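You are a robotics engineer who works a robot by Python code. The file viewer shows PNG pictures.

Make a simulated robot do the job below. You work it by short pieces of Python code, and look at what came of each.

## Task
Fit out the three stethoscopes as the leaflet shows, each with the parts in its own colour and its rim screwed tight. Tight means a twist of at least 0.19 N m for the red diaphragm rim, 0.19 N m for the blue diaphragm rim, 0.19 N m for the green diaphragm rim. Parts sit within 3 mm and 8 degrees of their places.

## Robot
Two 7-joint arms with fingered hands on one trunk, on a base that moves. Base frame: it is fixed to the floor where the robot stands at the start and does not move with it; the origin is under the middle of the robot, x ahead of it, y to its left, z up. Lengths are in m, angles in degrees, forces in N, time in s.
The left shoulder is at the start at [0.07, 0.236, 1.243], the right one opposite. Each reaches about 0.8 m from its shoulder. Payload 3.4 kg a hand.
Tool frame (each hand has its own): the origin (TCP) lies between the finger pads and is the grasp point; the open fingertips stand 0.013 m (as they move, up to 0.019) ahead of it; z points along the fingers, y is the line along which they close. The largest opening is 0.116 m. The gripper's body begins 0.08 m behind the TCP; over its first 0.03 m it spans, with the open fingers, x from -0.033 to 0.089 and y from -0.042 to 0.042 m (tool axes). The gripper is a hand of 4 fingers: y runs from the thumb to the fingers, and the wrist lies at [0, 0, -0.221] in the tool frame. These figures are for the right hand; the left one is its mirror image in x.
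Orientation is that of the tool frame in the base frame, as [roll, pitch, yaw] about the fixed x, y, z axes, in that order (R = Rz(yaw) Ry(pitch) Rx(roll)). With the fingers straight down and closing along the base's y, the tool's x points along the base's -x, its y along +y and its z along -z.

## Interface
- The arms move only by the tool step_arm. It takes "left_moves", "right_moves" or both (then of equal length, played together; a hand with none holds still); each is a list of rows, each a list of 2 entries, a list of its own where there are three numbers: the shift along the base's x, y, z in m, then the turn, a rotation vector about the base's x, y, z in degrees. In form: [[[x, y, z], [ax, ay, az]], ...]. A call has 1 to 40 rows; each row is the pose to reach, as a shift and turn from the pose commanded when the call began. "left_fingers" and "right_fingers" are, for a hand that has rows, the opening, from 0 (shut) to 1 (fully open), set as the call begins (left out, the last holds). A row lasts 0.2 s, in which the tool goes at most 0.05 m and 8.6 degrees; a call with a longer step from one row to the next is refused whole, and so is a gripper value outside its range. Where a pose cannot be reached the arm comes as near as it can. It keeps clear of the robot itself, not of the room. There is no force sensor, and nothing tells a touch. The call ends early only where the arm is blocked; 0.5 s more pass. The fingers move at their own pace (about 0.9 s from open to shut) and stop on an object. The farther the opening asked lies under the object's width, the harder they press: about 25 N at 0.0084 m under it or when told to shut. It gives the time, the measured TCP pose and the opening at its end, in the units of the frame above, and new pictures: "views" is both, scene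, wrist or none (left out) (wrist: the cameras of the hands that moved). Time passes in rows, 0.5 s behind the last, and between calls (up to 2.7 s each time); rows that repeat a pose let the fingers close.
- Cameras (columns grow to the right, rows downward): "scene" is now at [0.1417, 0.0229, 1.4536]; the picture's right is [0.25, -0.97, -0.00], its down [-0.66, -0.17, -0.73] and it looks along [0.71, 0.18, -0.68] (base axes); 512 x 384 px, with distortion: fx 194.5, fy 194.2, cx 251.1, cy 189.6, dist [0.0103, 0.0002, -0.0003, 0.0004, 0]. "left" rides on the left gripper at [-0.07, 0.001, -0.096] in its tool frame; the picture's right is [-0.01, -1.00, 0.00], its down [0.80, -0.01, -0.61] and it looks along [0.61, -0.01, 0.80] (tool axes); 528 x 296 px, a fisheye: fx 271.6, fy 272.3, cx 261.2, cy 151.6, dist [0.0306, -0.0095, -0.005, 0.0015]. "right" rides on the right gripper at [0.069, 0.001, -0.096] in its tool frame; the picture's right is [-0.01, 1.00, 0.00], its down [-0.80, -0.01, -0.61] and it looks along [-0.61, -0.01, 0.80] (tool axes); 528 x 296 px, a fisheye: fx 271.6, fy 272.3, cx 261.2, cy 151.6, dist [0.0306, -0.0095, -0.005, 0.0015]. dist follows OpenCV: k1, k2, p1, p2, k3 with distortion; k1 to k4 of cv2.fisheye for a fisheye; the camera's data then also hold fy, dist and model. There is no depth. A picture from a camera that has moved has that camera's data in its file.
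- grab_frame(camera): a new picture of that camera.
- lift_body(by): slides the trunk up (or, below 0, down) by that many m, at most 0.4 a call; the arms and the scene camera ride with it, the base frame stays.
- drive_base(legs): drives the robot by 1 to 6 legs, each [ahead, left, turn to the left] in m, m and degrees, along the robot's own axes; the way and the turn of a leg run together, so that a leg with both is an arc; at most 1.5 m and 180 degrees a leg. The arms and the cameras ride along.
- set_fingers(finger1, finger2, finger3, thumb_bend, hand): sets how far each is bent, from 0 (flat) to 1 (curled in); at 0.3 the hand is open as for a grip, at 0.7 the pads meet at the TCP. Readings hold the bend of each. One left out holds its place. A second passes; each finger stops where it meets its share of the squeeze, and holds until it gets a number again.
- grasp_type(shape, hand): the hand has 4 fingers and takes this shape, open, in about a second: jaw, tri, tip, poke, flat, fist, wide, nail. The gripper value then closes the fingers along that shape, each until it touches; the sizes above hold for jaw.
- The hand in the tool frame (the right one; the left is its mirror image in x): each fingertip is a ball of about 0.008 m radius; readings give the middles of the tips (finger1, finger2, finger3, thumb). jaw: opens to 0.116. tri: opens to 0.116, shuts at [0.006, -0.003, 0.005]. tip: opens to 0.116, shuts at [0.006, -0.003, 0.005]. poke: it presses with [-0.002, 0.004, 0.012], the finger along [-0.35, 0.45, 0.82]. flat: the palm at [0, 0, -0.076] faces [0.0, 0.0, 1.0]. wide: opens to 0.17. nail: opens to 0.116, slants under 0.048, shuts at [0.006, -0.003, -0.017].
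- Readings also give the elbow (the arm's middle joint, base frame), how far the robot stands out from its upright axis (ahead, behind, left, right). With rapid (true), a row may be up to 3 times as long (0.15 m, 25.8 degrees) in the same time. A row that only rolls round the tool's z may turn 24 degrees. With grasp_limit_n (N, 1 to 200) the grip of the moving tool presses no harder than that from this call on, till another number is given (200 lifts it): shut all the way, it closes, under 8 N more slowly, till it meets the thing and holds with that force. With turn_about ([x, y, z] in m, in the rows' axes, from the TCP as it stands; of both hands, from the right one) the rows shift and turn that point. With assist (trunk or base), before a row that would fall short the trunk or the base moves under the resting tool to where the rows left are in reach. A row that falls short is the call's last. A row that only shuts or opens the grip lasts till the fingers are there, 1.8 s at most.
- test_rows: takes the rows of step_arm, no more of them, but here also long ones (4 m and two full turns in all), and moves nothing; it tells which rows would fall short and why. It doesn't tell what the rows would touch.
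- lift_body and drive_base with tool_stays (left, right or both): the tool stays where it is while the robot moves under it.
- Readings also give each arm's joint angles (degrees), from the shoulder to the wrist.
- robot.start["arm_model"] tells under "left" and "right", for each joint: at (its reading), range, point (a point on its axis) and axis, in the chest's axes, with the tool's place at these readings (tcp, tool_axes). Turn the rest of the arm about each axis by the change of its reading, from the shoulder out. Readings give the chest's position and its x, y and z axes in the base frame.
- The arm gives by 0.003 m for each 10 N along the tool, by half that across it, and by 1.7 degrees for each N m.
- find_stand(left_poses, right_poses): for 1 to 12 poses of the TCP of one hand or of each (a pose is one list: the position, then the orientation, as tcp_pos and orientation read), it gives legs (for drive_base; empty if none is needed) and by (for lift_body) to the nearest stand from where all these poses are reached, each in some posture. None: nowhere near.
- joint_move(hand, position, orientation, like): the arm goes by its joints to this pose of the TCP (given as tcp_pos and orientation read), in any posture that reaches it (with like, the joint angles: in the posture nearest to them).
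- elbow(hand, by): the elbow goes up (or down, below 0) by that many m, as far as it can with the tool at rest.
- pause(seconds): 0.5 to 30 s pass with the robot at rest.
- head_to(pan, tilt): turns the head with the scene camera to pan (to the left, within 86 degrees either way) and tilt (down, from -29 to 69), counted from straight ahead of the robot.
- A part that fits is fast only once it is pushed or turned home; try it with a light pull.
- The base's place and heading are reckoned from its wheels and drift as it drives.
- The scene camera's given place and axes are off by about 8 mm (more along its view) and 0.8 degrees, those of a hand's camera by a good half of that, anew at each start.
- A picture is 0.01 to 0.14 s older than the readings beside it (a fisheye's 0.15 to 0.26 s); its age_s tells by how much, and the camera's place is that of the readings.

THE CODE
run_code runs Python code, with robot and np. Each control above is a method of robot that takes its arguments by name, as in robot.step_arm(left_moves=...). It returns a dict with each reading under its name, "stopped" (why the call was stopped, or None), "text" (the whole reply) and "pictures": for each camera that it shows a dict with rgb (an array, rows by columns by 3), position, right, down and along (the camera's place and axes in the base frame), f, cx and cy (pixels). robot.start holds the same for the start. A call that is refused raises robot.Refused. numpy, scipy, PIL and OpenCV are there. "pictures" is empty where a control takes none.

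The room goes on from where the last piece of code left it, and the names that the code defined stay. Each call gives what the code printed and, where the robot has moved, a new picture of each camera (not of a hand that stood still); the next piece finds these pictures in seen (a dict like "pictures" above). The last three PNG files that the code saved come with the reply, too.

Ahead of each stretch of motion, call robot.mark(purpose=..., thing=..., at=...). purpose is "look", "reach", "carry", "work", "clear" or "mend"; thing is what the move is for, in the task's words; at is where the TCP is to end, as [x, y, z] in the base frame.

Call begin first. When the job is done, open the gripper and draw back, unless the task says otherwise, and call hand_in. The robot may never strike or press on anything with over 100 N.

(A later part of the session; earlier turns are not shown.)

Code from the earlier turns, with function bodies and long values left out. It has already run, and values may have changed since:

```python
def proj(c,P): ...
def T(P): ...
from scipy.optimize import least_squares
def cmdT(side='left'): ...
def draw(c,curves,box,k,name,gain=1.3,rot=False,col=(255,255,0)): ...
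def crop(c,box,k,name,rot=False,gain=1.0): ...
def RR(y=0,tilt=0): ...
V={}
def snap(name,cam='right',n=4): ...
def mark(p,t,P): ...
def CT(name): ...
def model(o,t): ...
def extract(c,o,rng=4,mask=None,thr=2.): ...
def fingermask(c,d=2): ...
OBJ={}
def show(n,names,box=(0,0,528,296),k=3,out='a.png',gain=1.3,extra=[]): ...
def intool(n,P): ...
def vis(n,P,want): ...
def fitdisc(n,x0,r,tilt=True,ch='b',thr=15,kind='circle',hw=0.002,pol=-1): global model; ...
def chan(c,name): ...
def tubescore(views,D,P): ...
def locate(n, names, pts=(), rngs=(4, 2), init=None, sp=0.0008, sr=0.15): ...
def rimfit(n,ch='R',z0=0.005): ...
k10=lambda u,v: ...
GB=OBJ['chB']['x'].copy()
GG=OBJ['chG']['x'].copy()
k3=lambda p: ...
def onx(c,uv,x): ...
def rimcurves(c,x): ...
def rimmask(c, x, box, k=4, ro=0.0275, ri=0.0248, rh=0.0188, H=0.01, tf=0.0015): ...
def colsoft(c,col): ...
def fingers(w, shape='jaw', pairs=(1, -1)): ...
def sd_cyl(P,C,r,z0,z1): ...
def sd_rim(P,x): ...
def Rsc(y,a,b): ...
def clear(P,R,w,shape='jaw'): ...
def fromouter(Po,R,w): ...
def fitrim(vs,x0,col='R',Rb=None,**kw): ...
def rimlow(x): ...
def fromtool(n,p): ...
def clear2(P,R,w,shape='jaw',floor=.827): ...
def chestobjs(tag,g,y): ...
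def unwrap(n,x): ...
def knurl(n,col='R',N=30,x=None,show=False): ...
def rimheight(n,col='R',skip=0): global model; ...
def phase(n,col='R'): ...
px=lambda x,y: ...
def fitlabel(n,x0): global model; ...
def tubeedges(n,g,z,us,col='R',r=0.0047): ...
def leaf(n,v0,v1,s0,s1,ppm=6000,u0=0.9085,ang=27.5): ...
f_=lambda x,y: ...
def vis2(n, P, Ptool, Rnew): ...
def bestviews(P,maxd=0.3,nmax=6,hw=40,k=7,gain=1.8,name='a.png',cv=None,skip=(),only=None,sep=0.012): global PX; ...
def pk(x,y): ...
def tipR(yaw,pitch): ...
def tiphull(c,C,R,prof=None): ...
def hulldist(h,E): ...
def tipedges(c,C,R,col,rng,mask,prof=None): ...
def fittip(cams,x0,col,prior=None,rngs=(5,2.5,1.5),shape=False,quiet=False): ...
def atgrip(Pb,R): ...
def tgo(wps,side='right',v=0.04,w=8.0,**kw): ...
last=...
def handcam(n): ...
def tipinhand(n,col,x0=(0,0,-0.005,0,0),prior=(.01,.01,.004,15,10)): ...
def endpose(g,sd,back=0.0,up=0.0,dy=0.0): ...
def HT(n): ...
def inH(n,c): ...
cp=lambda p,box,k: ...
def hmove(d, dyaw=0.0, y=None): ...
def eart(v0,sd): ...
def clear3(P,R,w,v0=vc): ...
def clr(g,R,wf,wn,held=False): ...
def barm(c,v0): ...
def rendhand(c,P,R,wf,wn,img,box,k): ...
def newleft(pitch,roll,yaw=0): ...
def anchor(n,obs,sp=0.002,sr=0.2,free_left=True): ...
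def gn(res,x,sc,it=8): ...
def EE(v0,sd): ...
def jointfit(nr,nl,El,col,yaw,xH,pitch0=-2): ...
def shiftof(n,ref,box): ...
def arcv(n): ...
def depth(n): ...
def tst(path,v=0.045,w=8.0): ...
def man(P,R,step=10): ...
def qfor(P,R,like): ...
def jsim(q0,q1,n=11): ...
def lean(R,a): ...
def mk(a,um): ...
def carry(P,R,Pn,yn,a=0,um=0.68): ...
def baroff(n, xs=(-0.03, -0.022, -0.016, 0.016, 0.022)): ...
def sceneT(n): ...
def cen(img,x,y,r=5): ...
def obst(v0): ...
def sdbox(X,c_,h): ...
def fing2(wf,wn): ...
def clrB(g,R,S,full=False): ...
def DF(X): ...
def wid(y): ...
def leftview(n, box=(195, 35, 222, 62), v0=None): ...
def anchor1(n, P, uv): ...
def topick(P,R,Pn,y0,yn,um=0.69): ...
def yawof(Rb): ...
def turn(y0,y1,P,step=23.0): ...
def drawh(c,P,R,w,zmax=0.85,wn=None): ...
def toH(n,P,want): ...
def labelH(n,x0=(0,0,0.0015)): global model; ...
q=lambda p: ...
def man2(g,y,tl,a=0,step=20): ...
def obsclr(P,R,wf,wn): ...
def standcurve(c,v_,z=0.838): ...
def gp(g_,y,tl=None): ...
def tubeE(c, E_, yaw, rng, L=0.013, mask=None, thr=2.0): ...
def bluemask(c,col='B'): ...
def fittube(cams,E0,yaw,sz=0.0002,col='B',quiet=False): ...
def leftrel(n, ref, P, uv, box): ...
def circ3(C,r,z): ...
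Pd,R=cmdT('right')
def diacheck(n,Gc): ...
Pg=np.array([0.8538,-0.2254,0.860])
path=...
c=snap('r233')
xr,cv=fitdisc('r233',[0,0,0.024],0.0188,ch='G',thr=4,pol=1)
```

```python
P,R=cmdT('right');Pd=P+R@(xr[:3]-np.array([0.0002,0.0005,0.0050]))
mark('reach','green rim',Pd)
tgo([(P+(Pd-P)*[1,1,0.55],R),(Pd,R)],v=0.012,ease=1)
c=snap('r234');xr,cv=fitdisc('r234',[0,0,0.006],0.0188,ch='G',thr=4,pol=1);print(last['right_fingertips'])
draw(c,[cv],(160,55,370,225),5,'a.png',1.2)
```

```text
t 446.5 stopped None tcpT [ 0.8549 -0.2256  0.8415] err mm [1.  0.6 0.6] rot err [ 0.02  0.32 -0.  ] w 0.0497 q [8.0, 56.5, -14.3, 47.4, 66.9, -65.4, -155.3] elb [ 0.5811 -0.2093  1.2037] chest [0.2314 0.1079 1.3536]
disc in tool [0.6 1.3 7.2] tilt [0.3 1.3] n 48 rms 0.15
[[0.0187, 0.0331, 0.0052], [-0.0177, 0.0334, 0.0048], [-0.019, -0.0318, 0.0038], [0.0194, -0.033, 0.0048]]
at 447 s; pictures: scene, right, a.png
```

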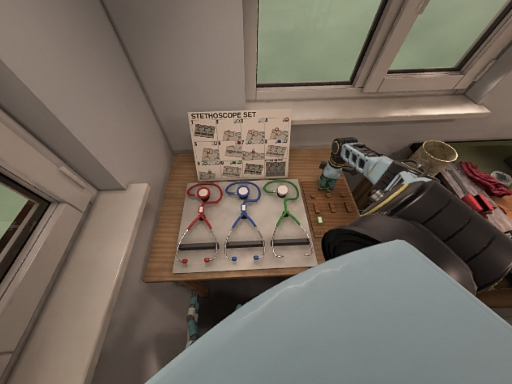

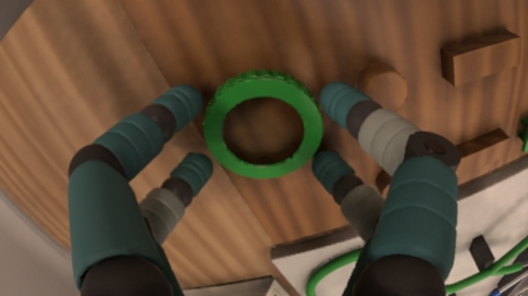

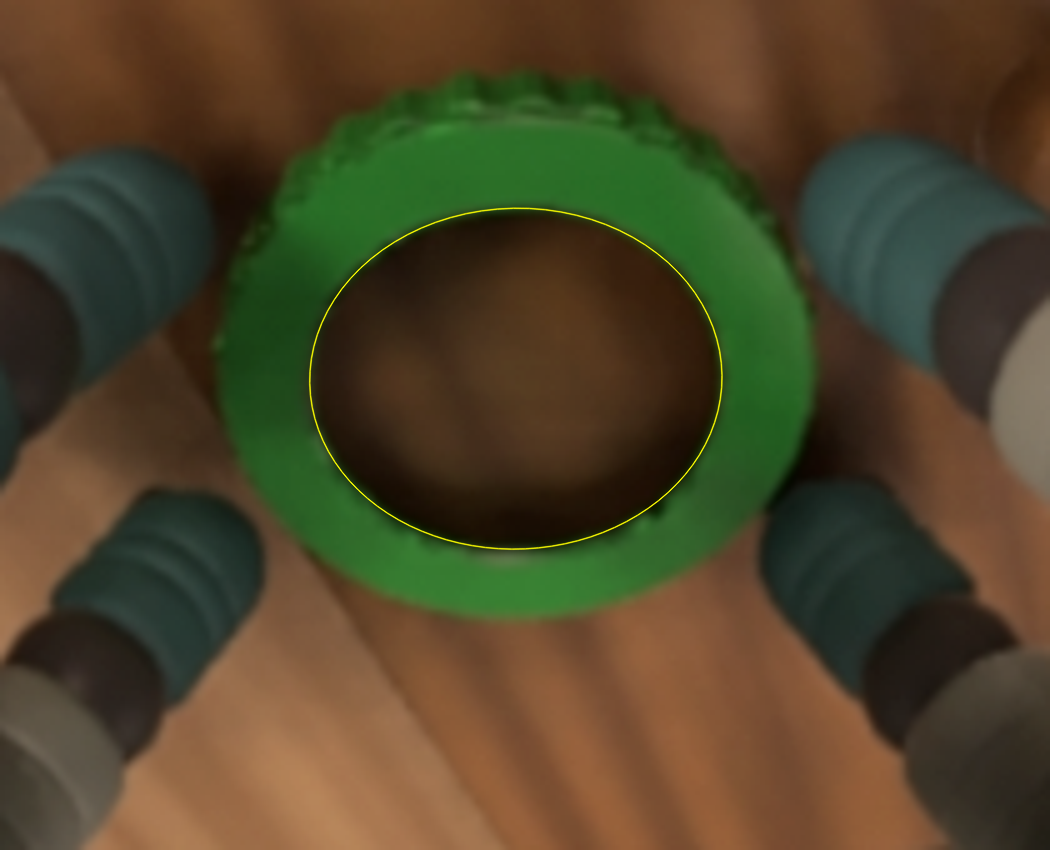

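```python
P,R=cmdT('right');Pd=P+R@np.array([0.0002,0.0007,0.0014])
tgo([(Pd,R)])
c=snap('r235');xr,cv=fitdisc('r235',[0,0,0.006],0.0188,ch='G',thr=4,pol=1);print(last['right_fingertips'])
draw(c,[cv],(160,55,370,225),5,'a.png',1.2)
```

```text
t 447.0 stopped None tcpT [ 0.8531 -0.2251  0.8408] err mm [-0.1  1.1  1.3] rot err [-0.02  0.22 -0.1 ] w 0.0497 q [7.8, 56.5, -14.3, 47.5, 67.0, -65.2, -155.3] elb [ 0.5807 -0.2109  1.1999] chest [0.231  0.1082 1.3538]
disc in tool [0.6 1.5 5. ] tilt [0.4 1.1] n 44 rms 0.1
[[0.0186, 0.0328, 0.0046], [-0.019, 0.0321, 0.0037], [-0.019, -0.0318, 0.0038], [0.0194, -0.033, 0.0048]]
at 447 s; pictures: scene, a.png
```

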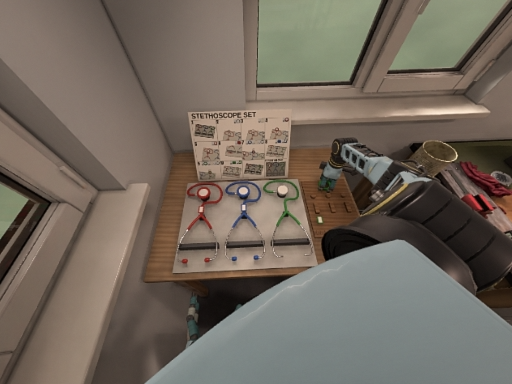

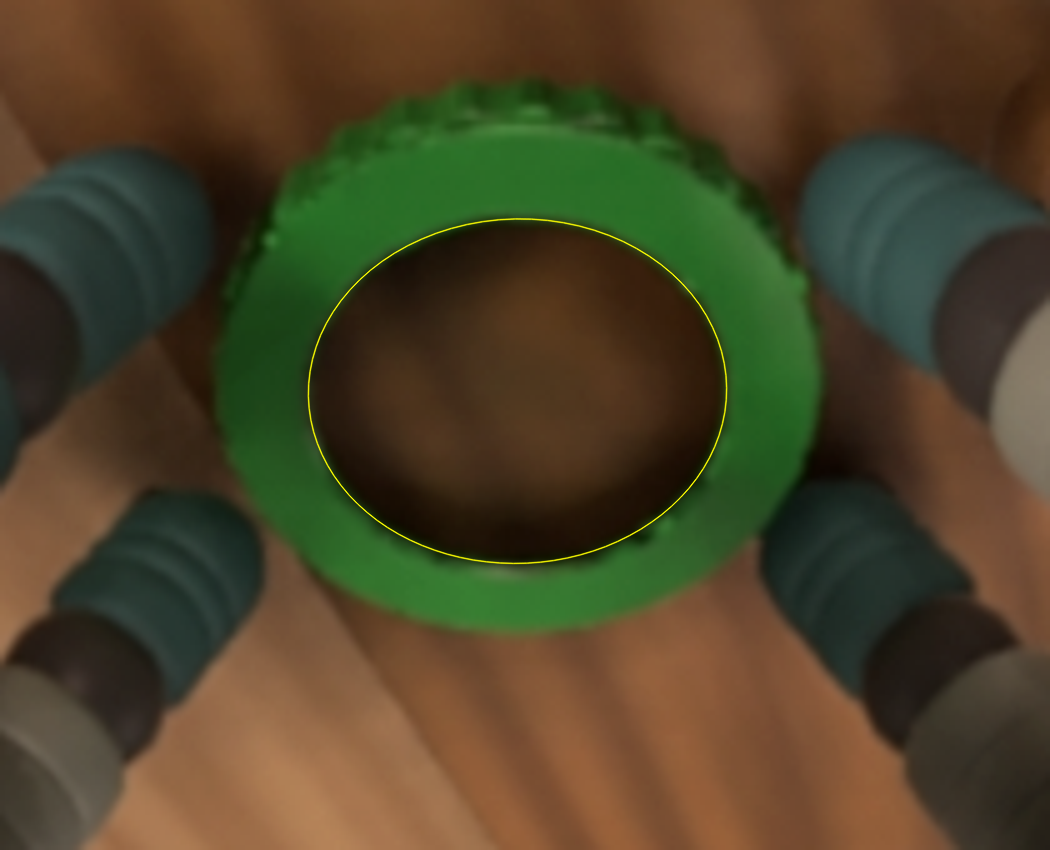

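```python
P,R=cmdT('right');Pd=P+R@np.array([0.0001,0.0004,-0.0005])
tgo([(Pd,R)]*5,f=0.036/0.116,grasp_limit_n=1.2)
c=snap('r236');xr,cv=fitdisc('r236',[0,0,0.006],0.0188,ch='G',thr=4,pol=1);print(last['right_fingertips'])
Ph=np.array([GG[0],GG[1],0.889]);mark('carry','green rim',Ph)
tgo([(Pd+[0,0,0.005],R),(Pd+[-0.001,0.001,0.016],R)],v=0.006)
c=snap('r237');xr,cv=fitdisc('r237',[0,0,0.006],0.0188,ch='G',thr=4,pol=1);print(last['right_fingertips'])
draw(c,[cv],(160,55,370,225),5,'a.png',1.2)
```

```text
t 448.2 stopped None tcpT [ 0.8517 -0.2255  0.8409] err mm [-1.2  0.6  0.9] rot err [-0.02  0.22 -0.1 ] w 0.0441 q [7.8, 56.5, -14.3, 47.5, 67.0, -65.2, -155.3] elb [ 0.5807 -0.2109  1.1999] chest [0.2317 0.1082 1.3529]
disc in tool [0.5 0.9 5.1] tilt [0.2 0.5] n 46 rms 0.14
[[0.0193, 0.0296, 0.0051], [-0.0185, 0.0307, 0.0044], [-0.0191, -0.0294, 0.0043], [0.0195, -0.0299, 0.0043]]
t 449.2 stopped None tcpT [ 0.8515 -0.2245  0.8561] err mm [-0.3  0.7  0.1] rot err [-0.15  0.17 -0.2 ] w 0.0441 q [3.2, 59.5, -12.4, 53.8, 68.5, -66.2, -151.9] elb [ 0.5776 -0.225   1.2125] chest [0.2309 0.1076 1.353 ]
disc in tool [0.5 0.7 5.3] tilt [0.  0.3] n 48 rms 0.13
[[0.0193, 0.0296, 0.0051], [-0.0192, 0.0301, 0.0056], [-0.0191, -0.0294, 0.0043], [0.0195, -0.0299, 0.0043]]
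at 449 s; pictures: scene, right, a.png
```

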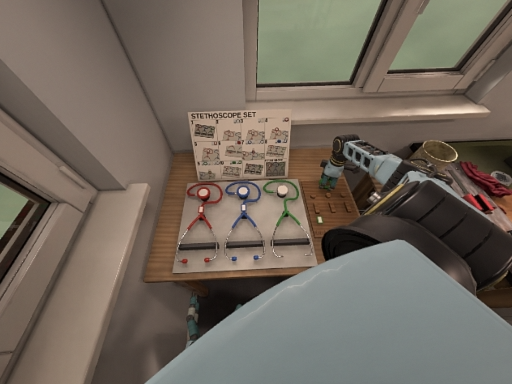

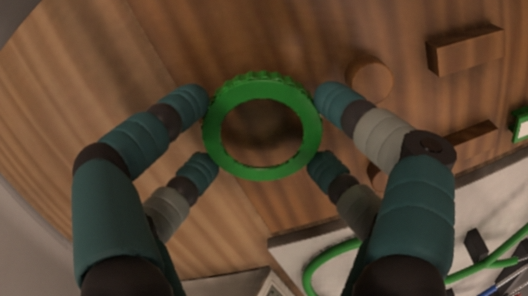

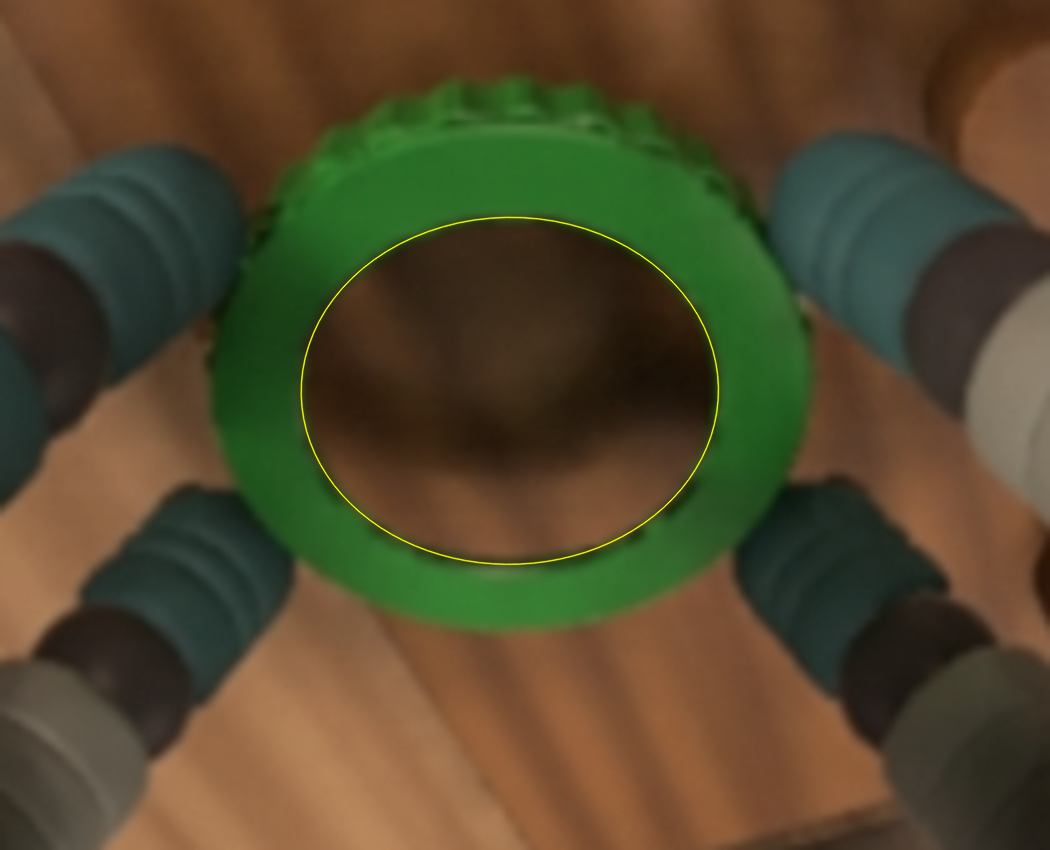

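```python
path=[(np.array([0.847,-0.208,0.880]),RR(-107)),(np.array([0.835,-0.16,0.898]),RR(-99)),(np.array([0.822,-0.10,0.903]),RR(-91)),(np.array([0.816,-0.05,0.902]),RR(-84)),(Ph+[0,-0.006,0.006],RR(-80)),(Ph,RR(-80))]
mark('carry','green rim',Ph)
tgo(path,v=0.035,ease=1)
c=snap('r238');xr,cv=fitdisc('r238',[0,0,0.006],0.0188,ch='G',thr=4,pol=1);print(last['right_fingertips'])
namesG=chestobjs('G80',GG,-80);locate('r238',namesG);lipG=np.array([GG[0],GG[1],0.868]);print(intool('r238',lipG))
print('blue',[np.round(intool(n,[GB[0],GB[1],0.868])*1e3,1) for n in ('r158','r159','r160')])
show('r238',namesG,(160,30,370,215),5,'a.png',1.3,extra=[cv])
```

```text
t 451.6 stopped None tcpT [ 0.8138 -0.0232  0.8892] err mm [-0.1  0.5  0.2] rot err [-0.12  0.08 -0.1 ] w 0.0439 q [9.5, 55.6, -24.2, 85.4, 56.3, -76.7, -146.9] elb [ 0.5831 -0.2038  1.1942] chest [0.2304 0.1087 1.3532]
disc in tool [1.  0.8 4.7] tilt [0.1 0.4] n 46 rms 0.15
[[0.0193, 0.0296, 0.0051], [-0.0192, 0.0301, 0.0056], [-0.0191, -0.0294, 0.0043], [0.0195, -0.0299, 0.0043]]
r238 dv [ 0.1 -0.5  0.2] [ 0.   -0.02 -0.  ] {'G80basea': 24, 'G80baseb': 24, 'G80walla': 24, 'G80wallb': 24, 'G80dia': 10}
[-0.0002  0.0012  0.0215]
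blue [array([-0.5,  1.3, 21.5]), array([-0. ,  0.5, 12.6]), array([ 0.3, -0.8,  4.5])]
at 452 s; pictures: scene, right, a.png
```

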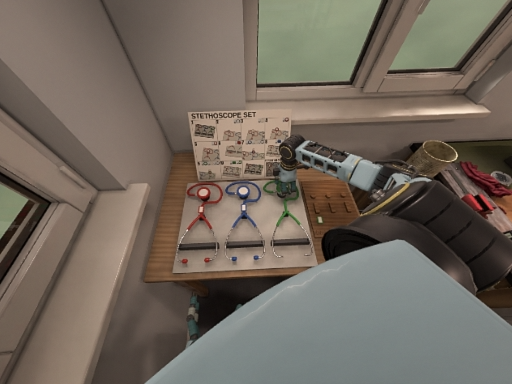

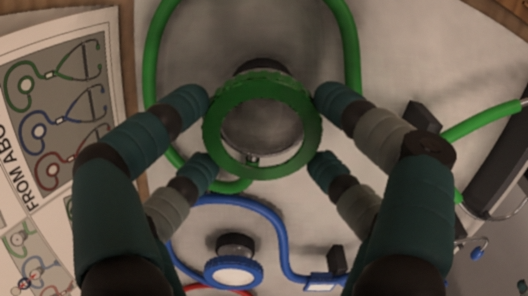

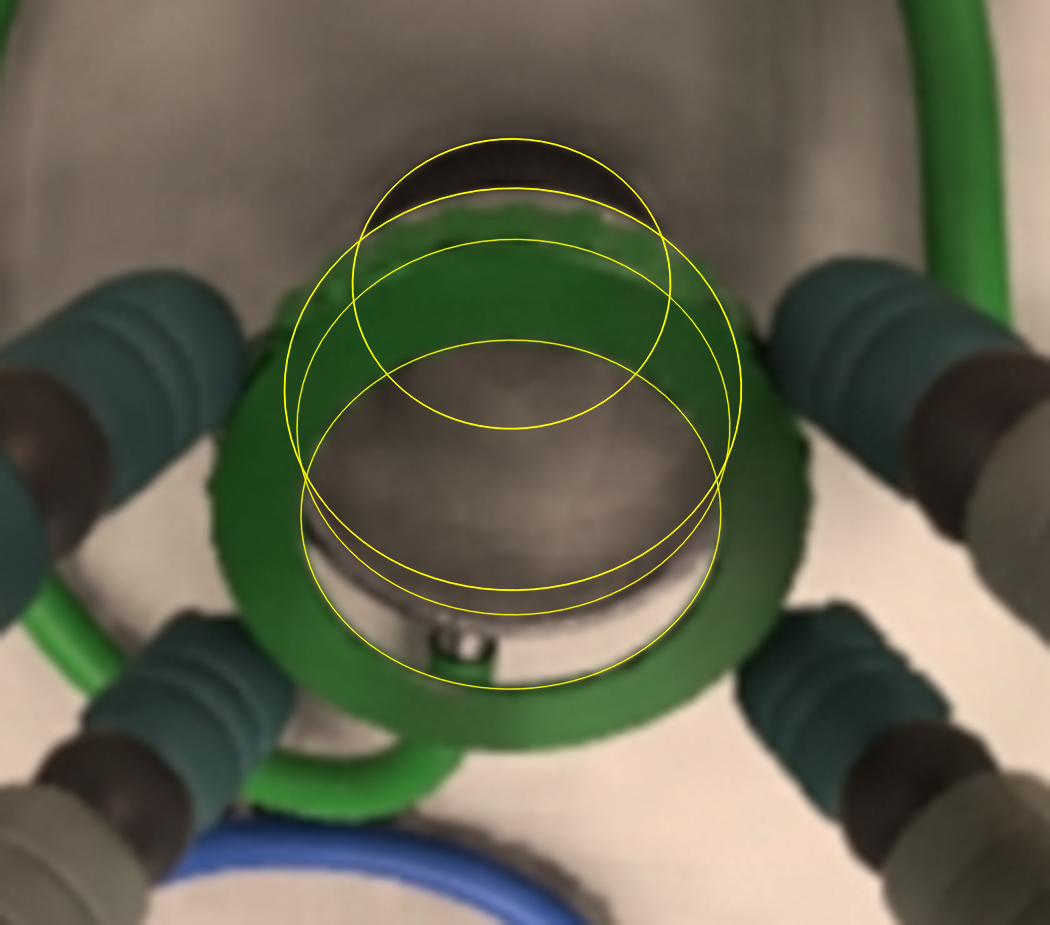

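```python
P,R=cmdT('right');P1=vis('r238',lipG,(0.0007,0.0007,0.0178));P2=vis('r238',lipG,(0.0007,0.0007,0.0125))
mark('carry','green rim',P2)
tgo([(P1,R),(P2,R)],v=0.004)
c=snap('r239');xr,cv=fitdisc('r239',[0,0,0.006],0.0188,ch='G',thr=4,pol=1);print(last['right_fingertips'])
locate('r239',['G80basea','G80baseb']);print(intool('r239',lipG));rimheight('r239','G');rimheight('r159','B')
show('r239',['G80basea'],(160,40,370,215),5,'a.png',1.3,extra=[cv])
crop(V['r159'],(160,40,370,215),5,'b.png',gain=1.3)
```

```text
t 452.6 stopped None tcpT [ 0.8129 -0.0213  0.88  ] err mm [-0.4  1.7 -0. ] rot err [-0.12  0.08 -0.1 ] w 0.0439 q [9.8, 54.6, -24.9, 83.8, 55.5, -75.9, -147.3] elb [ 0.5838 -0.1981  1.1927] chest [0.2303 0.1086 1.3532]
disc in tool [1.1 0.6 6.9] tilt [-1.3  4. ] n 48 rms 0.1
[[0.0193, 0.0296, 0.0051], [-0.0192, 0.0301, 0.0056], [-0.0179, -0.0288, 0.0051], [0.0195, -0.0299, 0.0043]]
r239 dv [-0.  -0.6 -0.2] [-0.06  0.    0.01] {'G80basea': 24, 'G80baseb': 24}
[0.0012 0.0009 0.0111]
disc in tool [-0.3  0.6  9.3] tilt [-0.  0.] n 48 rms 0.53
r239 rim top z 0.8743 24
disc in tool [0.4 0.7 6.3] tilt [0. 0.] n 48 rms 0.19
r159 rim top z 0.8727 24
at 453 s; pictures: scene, right, a.png, b.png
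```

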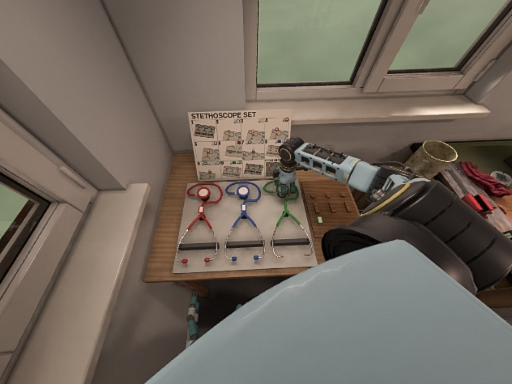

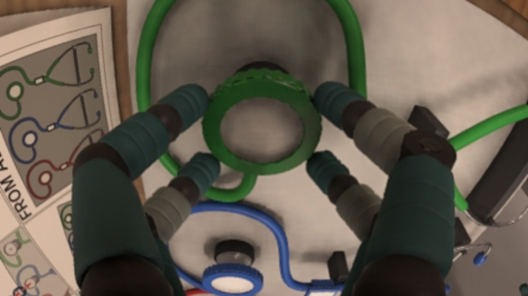

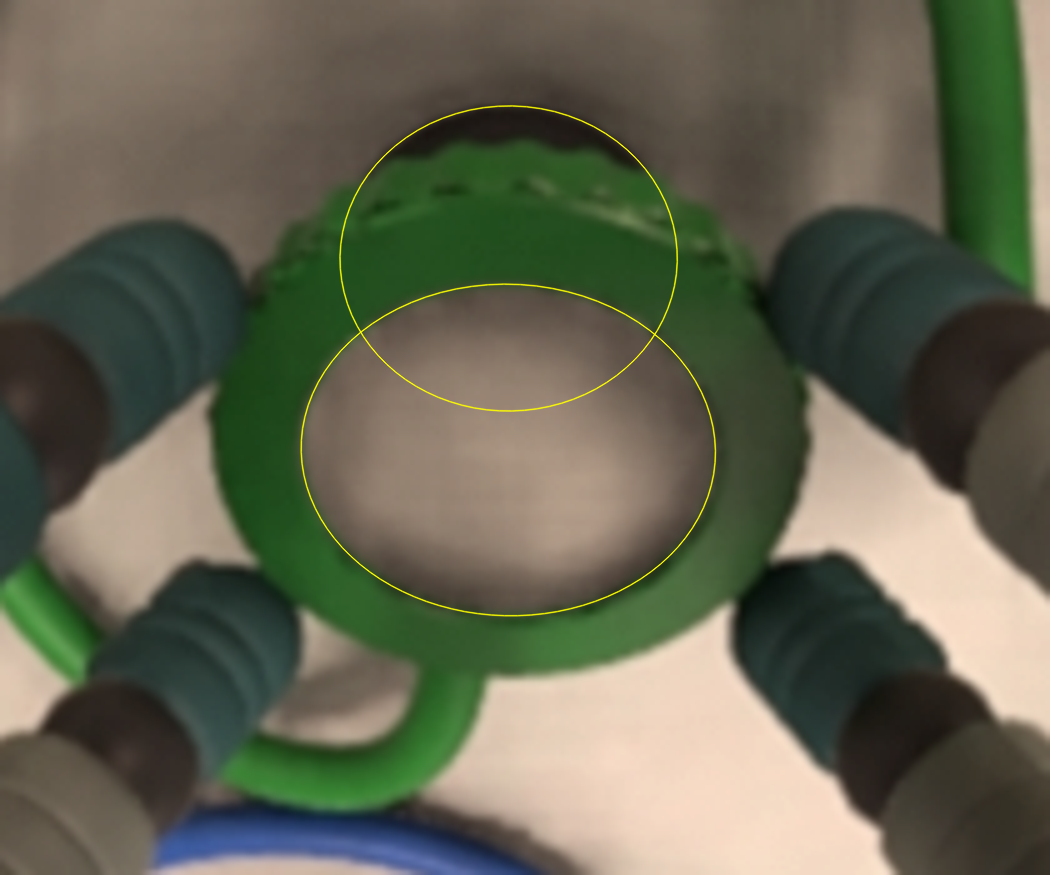

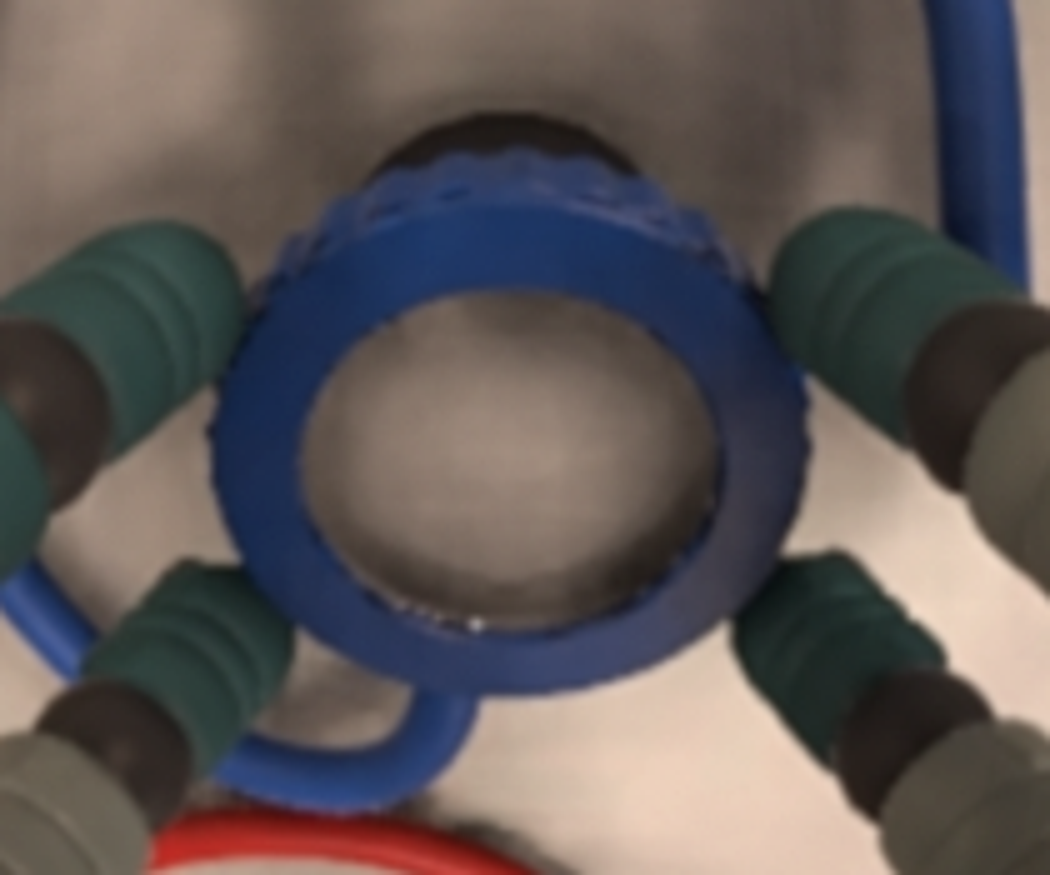

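```python
P,R=cmdT('right');P2=P+R@np.array([0.0003,0.0001,0.008])
mark('carry','green rim',P2)
tgo([(P2,R)],v=0.003)
c=snap('r240');xr,cv=fitdisc('r240',[0,0,0.001],0.0188,ch='G',thr=4,pol=1);print(last['right_fingertips'])
locate('r240',['G80basea','G80baseb']);print(intool('r240',lipG));rimheight('r240','G');rimheight('r160','B')
draw(c,[cv],(160,50,370,225),5,'a.png',1.3)
crop(V['r160'],(160,50,370,225),5,'b.png',gain=1.3)
```

```text
t 453.7 stopped None tcpT [ 0.8122 -0.0212  0.8731] err mm [-1.1  2.1  1.1] rot err [ 0.  -0.  -0.1] w 0.0441 q [10.0, 53.8, -25.4, 82.6, 55.1, -75.0, -147.9] elb [ 0.5812 -0.2002  1.1882] chest [0.2298 0.1087 1.3532]
disc in tool [1.5 0.9 1.3] tilt [-0.1  0.2] n 46 rms 0.1
[[0.0193, 0.0296, 0.0051], [-0.0192, 0.0301, 0.0056], [-0.0198, -0.0293, 0.0056], [0.0195, -0.0299, 0.0043]]
r240 dv [ 1.3 -0.5 -0.2] [-0.05 -0.11 -0.05] {'G80basea': 24, 'G80baseb': 24}
[0.0006 0.0008 0.0056]
disc in tool [1.4 0.9 1.4] tilt [-0.  0.] n 46 rms 0.1
r240 rim top z 0.8696 24
disc in tool [1.  0.6 0.6] tilt [-0.  0.] n 47 rms 0.16
r160 rim top z 0.8696 24
at 454 s; pictures: scene, right, a.png, b.png
```

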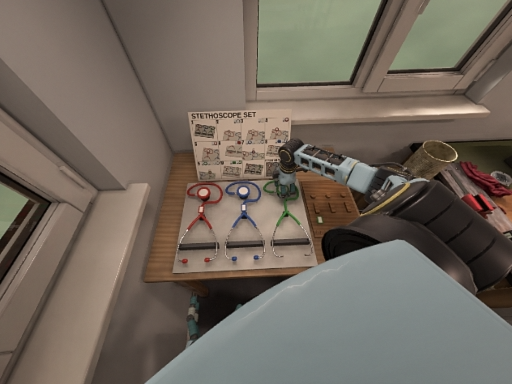

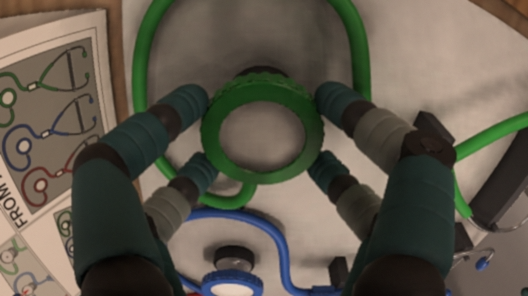

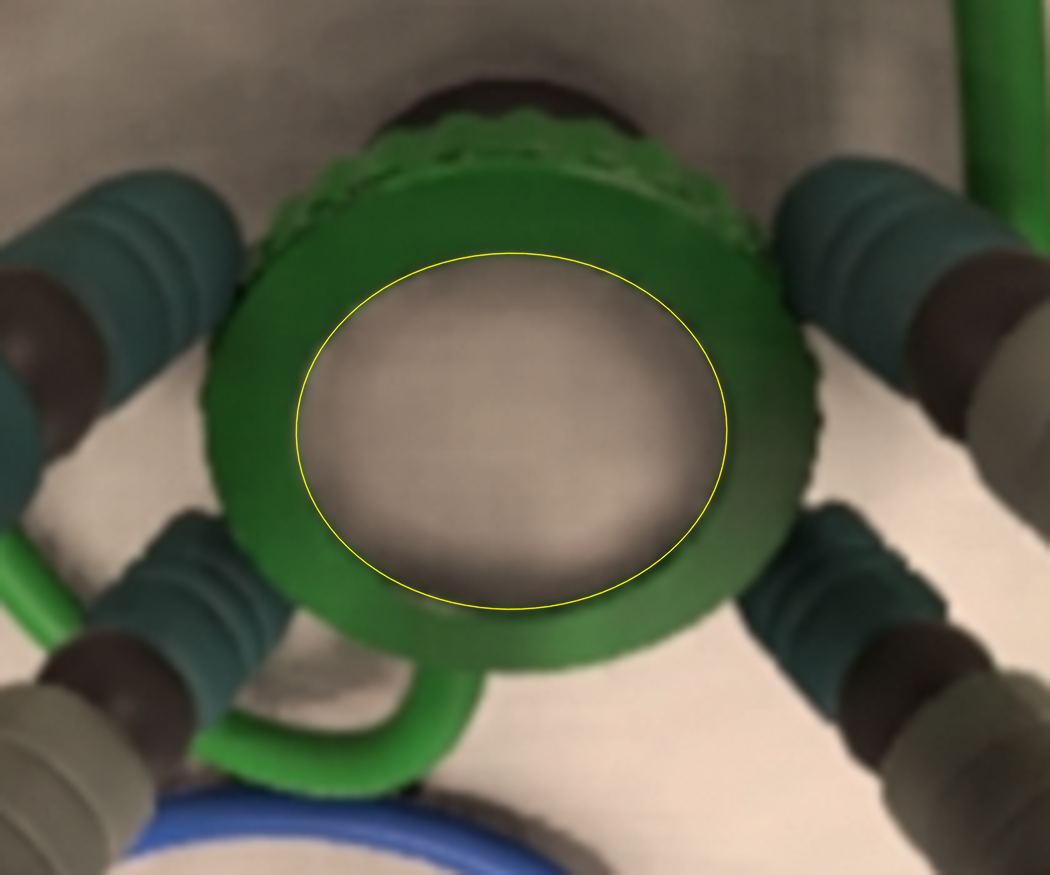

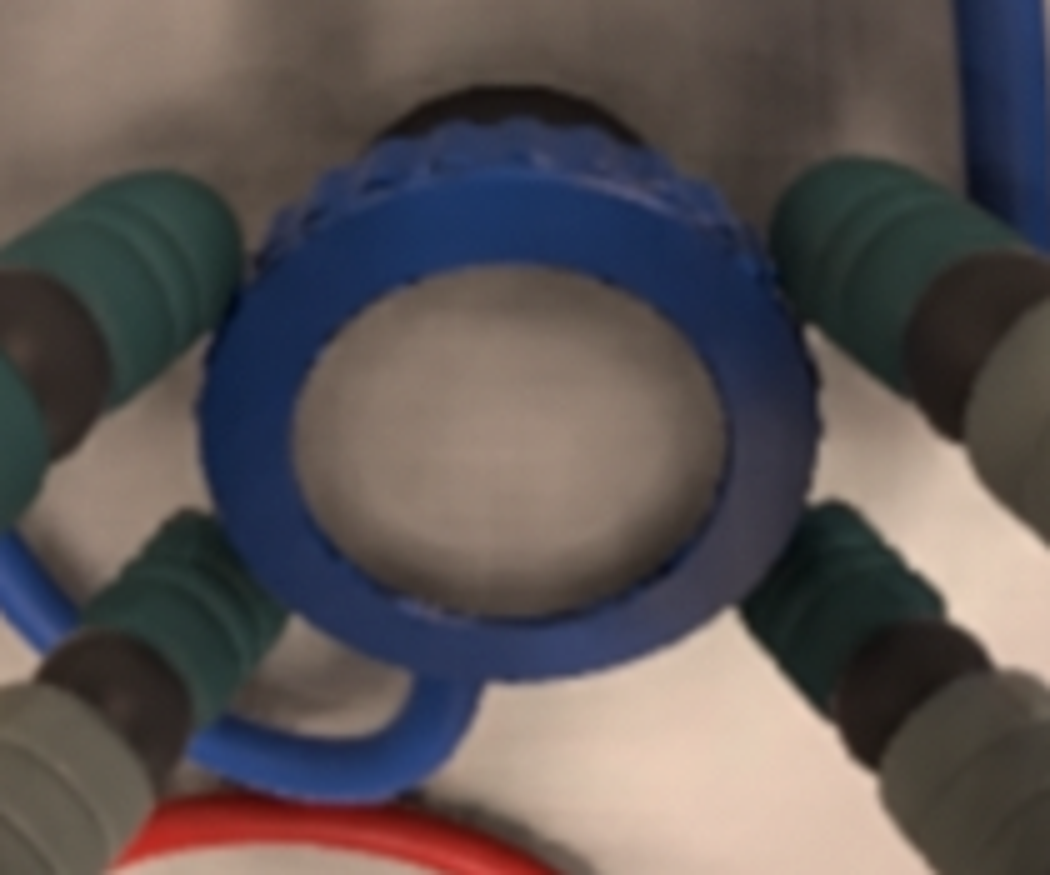

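```python
P,R=cmdT('right');PS=P+R@np.array([0.0004,0.0001,0.0005]);print('phase',phase('r240','G')[:2])
path=[(PS,R),(PS,R)]+turn(-80,-400,PS);print(tst(path))
mark('work','green rim',PS)
tgo(path,f=0.030/0.116,grasp_limit_n=6)
c=snap('r241');xr,cv=fitdisc('r241',[0,0,0.001],0.0188,ch='G',thr=4,pol=1);print(last['right_fingertips'],'phase',phase('r241','G')[:2]);rimheight('r241','G')
draw(c,[cv],(160,50,370,225),5,'a.png',1.3)
for n in ['r161','r162','r164','r165','r167','r168','r169']: print(n,np.round(phase(n,'B')[:2],1))
```

```text
phase (np.float64(3.9209801723575435), np.float64(2.8183307071402046))
(16, 'every row is in reach')
t 457.5 stopped None tcpT [ 0.8133 -0.0223  0.8715] err mm [ 0.1  1.3 -0. ] rot err [0.06 0.08 0.1 ] w 0.0428 q [15.9, -0.3, 36.9, 82.3, -9.6, -95.0, 126.5] elb [ 0.5069 -0.0097  1.0956] chest [0.2306 0.1093 1.354 ]
disc in tool [ 2.   0.8 -0. ] tilt [0.3 0.5] n 48 rms 0.14
[[0.0189, 0.0292, 0.0042], [-0.0189, 0.028, 0.004], [-0.0188, -0.0285, 0.0048], [0.0188, -0.0299, 0.004]] phase (np.float64(2.813602365568372), np.float64(2.7872744556825353))
disc in tool [1.8 0.8 0.3] tilt [0. 0.] n 48 rms 0.11
r241 rim top z 0.8688 24
r161 [3.8 3.4]
r162 [2.4 3.1]
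r164 [4.9 4. ]
r165 [3.1 3.6]
r167 [5. 3.]
r168 [1.8 3. ]
r169 [-2.9  2.8]
at 458 s; pictures: scene, right, a.png
```

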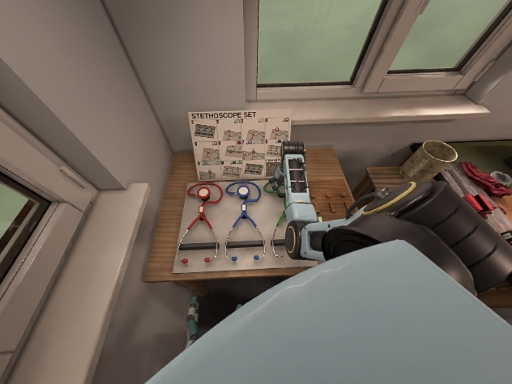

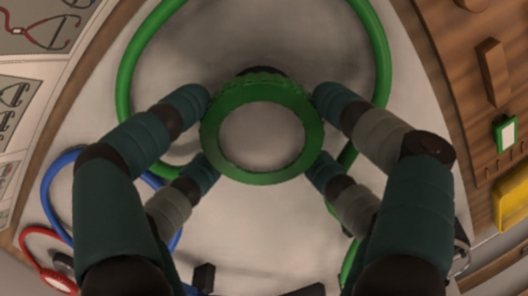

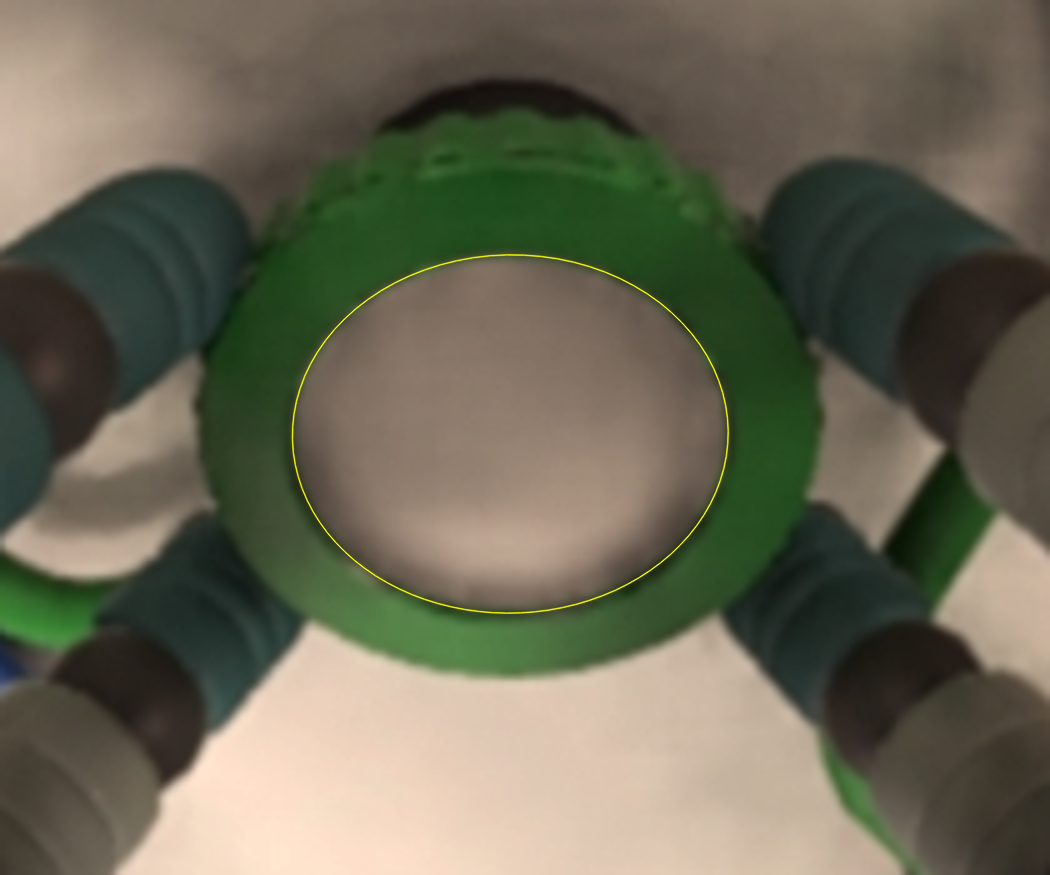

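```python
for ye in (-440,-455,-470,-485): print(ye,tst(turn(-400,ye,PS)))
Pu=PS+[0,0,0.008]
for ye,yb in ((-455,-60),(-455,-50),(-470,-60)): print(ye,yb,tst(turn(-400,ye,PS)+[(Pu,RR(ye))]+turn(ye,yb,Pu)+[(PS,RR(yb))]))
for y_ in (-60,-470): man(PS,RR(y_),step=20);print()
```

```text
-440 (2, 'every row is in reach')
-455 (3, 'every row is in reach')
-470 (4, 'every row is in reach')
-485 (4, 'every row is in reach')
-455 -60 (23, 'every row is in reach')
-455 -50 (23, 'every row is in reach')
-470 -60 (24, 'every row is in reach')
  ph -120 [  74.   65. -119.   81.   89.  -46. -158.] margin 14 elbow [ 0.65 -0.18  1.3 ]
  ph -120 [  74.   65. -119.   81.  -91.   46.   22.] margin 28 elbow [ 0.65 -0.18  1.3 ]
  ph -100 [  40.   67.  -73.   81.   75.  -59. -161.] margin 11 elbow [ 0.63 -0.2   1.26]
  ph -100 [  40.   67.  -73.   81. -105.   59.   19.] margin 56 elbow [ 0.63 -0.2   1.26]
  ph -80 [  16.   59.  -37.   81.   61.  -70. -166.] margin 6 elbow [ 0.59 -0.2   1.21]
  ph -80 [  16.   59.  -37.   81. -119.   70.   14.] margin 45 elbow [ 0.59 -0.2   1.21]
  ph -60 [   6.   46.  -14.   81. -133.   80.    7.] margin 31 elbow [ 0.56 -0.18  1.16]
  ph -40 [   4.   33.    2.   81. -147.   88.   -3.] margin 17 elbow [ 0.54 -0.15  1.13]
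  ph -20 [  7.  19.  15.  81.  17. -93. 166.] margin 6 elbow [ 0.52 -0.1   1.1 ]
  ph -20 [   7.   19.   15.   81. -163.   93.  -14.] margin 1 elbow [ 0.52 -0.1   1.1 ]
  ph 0 [ 12.   7.  29.  81.   0. -95. 154.] margin 18 elbow [ 0.51 -0.04  1.1 ]
  ph 20 [ 20.  -4.  43.  81. -17. -93. 142.] margin 19 elbow [0.51 0.01 1.1 ]
  ph 20 [ 20.  -4.  43.  81. 163.  93. -38.] margin 1 elbow [0.51 0.01 1.1 ]
  ph 40 [ 31. -13.  60.  81. -32. -88. 130.] margin 10 elbow [0.52 0.06 1.13]
  ph 40 [ 31. -13.  60.  81. 147.  88. -50.] margin 10 elbow [0.52 0.06 1.13]
  ph 60 [ 44. -18.  78.  81. -47. -80. 121.] margin 5 elbow [0.54 0.1  1.16]
  ph 60 [ 44. -18.  78.  81. 133.  80. -59.] margin 5 elbow [0.54 0.1  1.16]
  ph 80 [ 58. -18.  97.  81. -61. -70. 113.] margin 5 elbow [0.57 0.12 1.21]
  ph 80 [ 58. -18.  97.  81. 119.  70. -67.] margin 5 elbow [0.57 0.12 1.21]
  ph 100 [ 72. -15. 116.  81. -75. -59. 108.] margin 8 elbow [0.6  0.13 1.26]
  ph 100 [ 72. -15. 116.  81. 105.  59. -72.] margin 8 elbow [0.6  0.13 1.26]
  ph 120 [ 83.  -7. 132.  81. -89. -46. 106.] margin 15 elbow [0.64 0.11 1.3 ]
  ph 120 [ 83.  -7. 132.  81.  91.  46. -74.] margin 15 elbow [0.64 0.11 1.3 ]

  ph -120 [  74.   65. -119.   81.   89.  -46. -108.] margin 28 elbow [ 0.65 -0.18  1.3 ]
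  ph -120 [  74.   65. -119.   81.  -91.   46.   72.] margin 28 elbow [ 0.65 -0.18  1.3 ]
  ph -100 [  40.   67.  -73.   81.   75.  -59. -111.] margin 56 elbow [ 0.63 -0.2   1.26]
  ph -100 [  40.   67.  -73.   81. -105.   59.   69.] margin 56 elbow [ 0.63 -0.2   1.26]
  ph -80 [  16.   59.  -37.   81.   61.  -70. -116.] margin 45 elbow [ 0.59 -0.2   1.21]
  ph -80 [  16.   59.  -37.   81. -119.   70.   64.] margin 45 elbow [ 0.59 -0.2   1.21]
  ph -60 [   6.   46.  -14.   81.   47.  -80. -123.] margin 35 elbow [ 0.56 -0.18  1.16]
  ph -60 [   6.   46.  -14.   81. -133.   80.   57.] margin 31 elbow [ 0.56 -0.18  1.16]
  ph -40 [   4.   33.    2.   81.   33.  -88. -133.] margin 27 elbow [ 0.54 -0.15  1.13]
  ph -40 [   4.   33.    2.   81. -147.   88.   47.] margin 17 elbow [ 0.54 -0.15  1.13]
  ph -20 [   7.   19.   15.   81.   17.  -93. -144.] margin 22 elbow [ 0.52 -0.1   1.1 ]
  ph -20 [   7.   19.   15.   81. -163.   93.   36.] margin 1 elbow [ 0.52 -0.1   1.1 ]
  ph 0 [  12.    7.   29.   81.    0.  -95. -156.] margin 16 elbow [ 0.51 -0.04  1.1 ]
  ph 20 [  20.   -4.   43.   81.  -17.  -93. -168.] margin 4 elbow [0.51 0.01 1.1 ]
  ph 20 [ 20.  -4.  43.  81. 163.  93.  12.] margin 1 elbow [0.51 0.01 1.1 ]
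  ph 40 [ 31. -13.  60.  81. 147.  88.   0.] margin 10 elbow [0.52 0.06 1.13]
  ph 60 [ 44. -18.  78.  81. -47. -80. 171.] margin 1 elbow [0.54 0.1  1.16]
  ph 60 [ 44. -18.  78.  81. 133.  80.  -9.] margin 5 elbow [0.54 0.1  1.16]
  ph 80 [ 58. -18.  97.  81. -61. -70. 163.] margin 5 elbow [0.57 0.12 1.21]
  ph 80 [ 58. -18.  97.  81. 119.  70. -17.] margin 5 elbow [0.57 0.12 1.21]
  ph 100 [ 72. -15. 116.  81. -75. -59. 158.] margin 8 elbow [0.6  0.13 1.26]
  ph 100 [ 72. -15. 116.  81. 105.  59. -22.] margin 8 elbow [0.6  0.13 1.26]
  ph 120 [ 83.  -7. 132.  81. -89. -46. 156.] margin 15 elbow [0.64 0.11 1.3 ]
  ph 120 [ 83.  -7. 132.  81.  91.  46. -24.] margin 15 elbow [0.64 0.11 1.3 ]
at 458 s; pictures: scene
```

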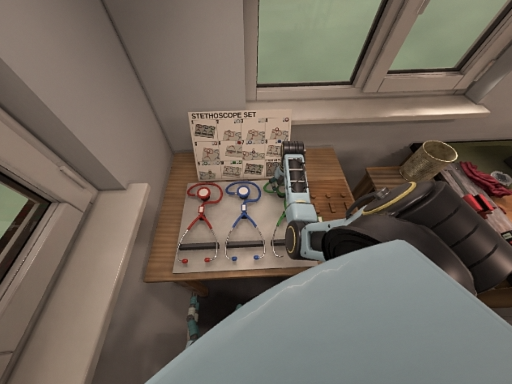

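```python
PS2=PS+[0,0,-0.0003];Pu=PS+[0,0,0.008]
path=[(PS,RR(-400)),(Pu,RR(-400))]+turn(-400,-70,Pu)+[(PS2,RR(-70))];print(tst(path))
mark('work','green rim',PS2)
tgo(path,f=0.049/0.116,grasp_limit_n=10)
c=snap('r242');xr,cv=fitdisc('r242',[0,0,0.001],0.0188,ch='G',thr=4,pol=1);print(last['right_fingertips'],'phase',phase('r242','G')[:2]);rimheight('r242','G')
draw(c,[cv],(160,50,370,225),5,'a.png',1.3)
```

```text
(18, 'every row is in reach')
t 462.3 stopped None tcpT [ 0.813  -0.0235  0.8705] err mm [-0.2  0.2 -0.7] rot err [-0.  0.  0.] w 0.0489 q [10.8, 54.9, -27.6, 82.3, 56.3, -73.7, -157.5] elb [ 0.5853 -0.1988  1.1913] chest [0.2326 0.1077 1.3535]
disc in tool [ 0.8  0.4 -0.2] tilt [-0.1  0.6] n 47 rms 0.16
[[0.0195, 0.0323, 0.0041], [-0.0189, 0.0323, 0.0036], [-0.0193, -0.0319, 0.0036], [0.0189, -0.0316, 0.0049]] phase (np.float64(-3.3556262469722786), np.float64(3.0468944300072156))
disc in tool [0.6 0.4 0.1] tilt [-0.  0.] n 47 rms 0.16
r242 rim top z 0.8686 24
at 462 s; pictures: scene, right, a.png
```

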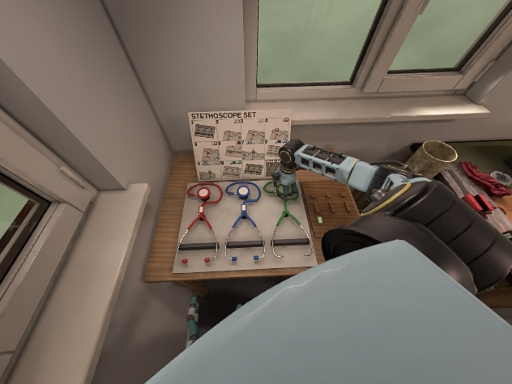

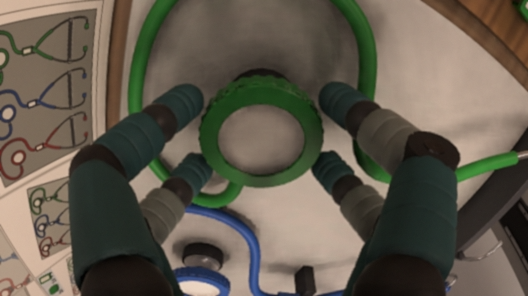

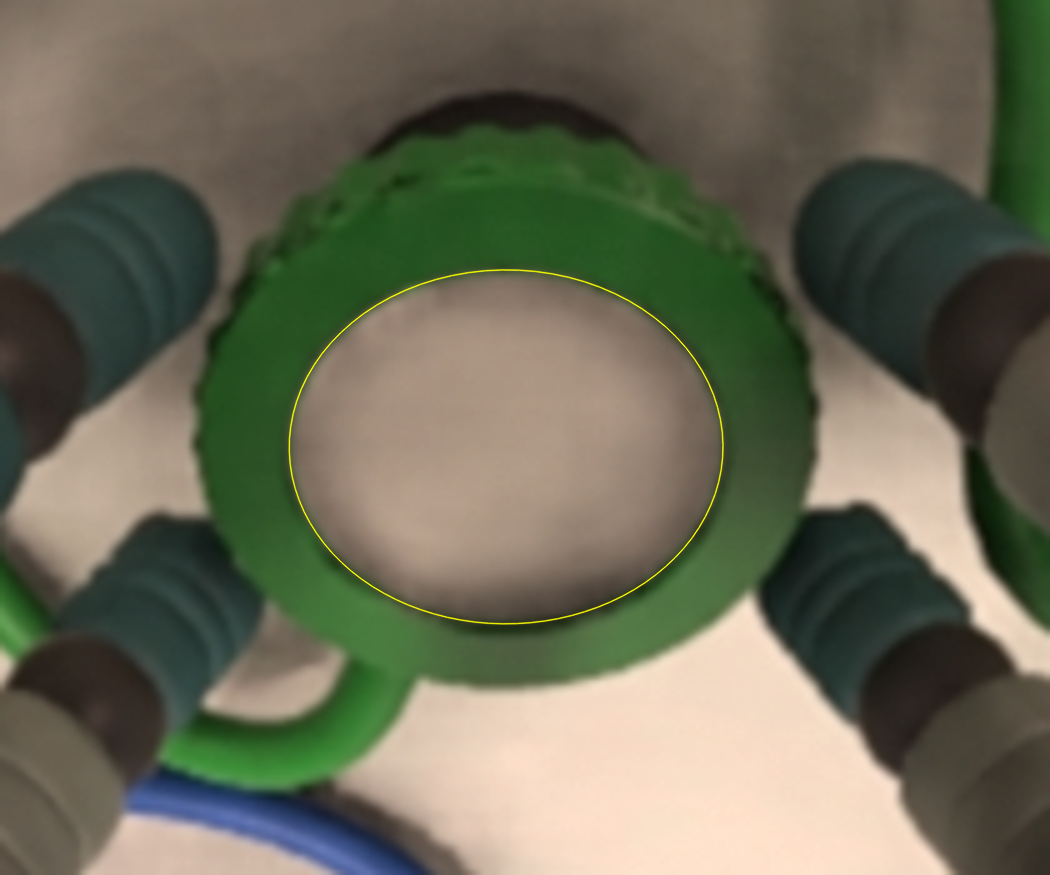

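```python
R=RR(-70);PS3=PS2+[0,0,-0.0003]
tgo([(PS2,R)]*3+turn(-70,-405,PS3),f=0.030/0.116,grasp_limit_n=6)
c=snap('r243');xr,cv=fitdisc('r243',[0,0,0.001],0.0188,ch='G',thr=4,pol=1);print(last['right_fingertips'],'phase',phase('r243','G')[:2]);rimheight('r243','G')
for n in ['r162','r165','r168','r169']: rimheight(n,'B')
draw(c,[cv],(160,50,370,225),5,'a.png',1.3)
```

```text
t 466.8 stopped None tcpT [ 0.8133 -0.0238  0.8705] err mm [ 0.2 -0.1 -0.4] rot err [-0.07  0.07 -0.2 ] w 0.0421 q [16.1, -0.8, 37.6, 82.2, -10.5, -94.6, 131.4] elb [ 0.5103 -0.007   1.0961] chest [0.2321 0.1083 1.3538]
disc in tool [ 1.   0.4 -0.1] tilt [-0.5 -0.1] n 48 rms 0.11
[[0.0184, 0.0274, 0.004], [-0.019, 0.0285, 0.0043], [-0.0189, -0.0293, 0.0034], [0.0185, -0.0291, 0.0041]] phase (np.float64(-2.9270463575318355), np.float64(2.655252730964586))
disc in tool [ 1.1  0.4 -0.2] tilt [-0. -0.] n 48 rms 0.1
r243 rim top z 0.8681 24
disc in tool [1.4 0.9 0.2] tilt [-0.  0.] n 45 rms 0.17
r162 rim top z 0.8686 24
disc in tool [1.1 0.4 0.3] tilt [0. 0.] n 48 rms 0.1
r165 rim top z 0.8681 24
disc in tool [1.1 1.  0.4] tilt [-0.  0.] n 48 rms 0.25
r168 rim top z 0.868 24
disc in tool [2.  1.  0.3] tilt [0. 0.] n 46 rms 0.16
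r169 rim top z 0.8673 24
at 467 s; pictures: scene, right, a.png
```

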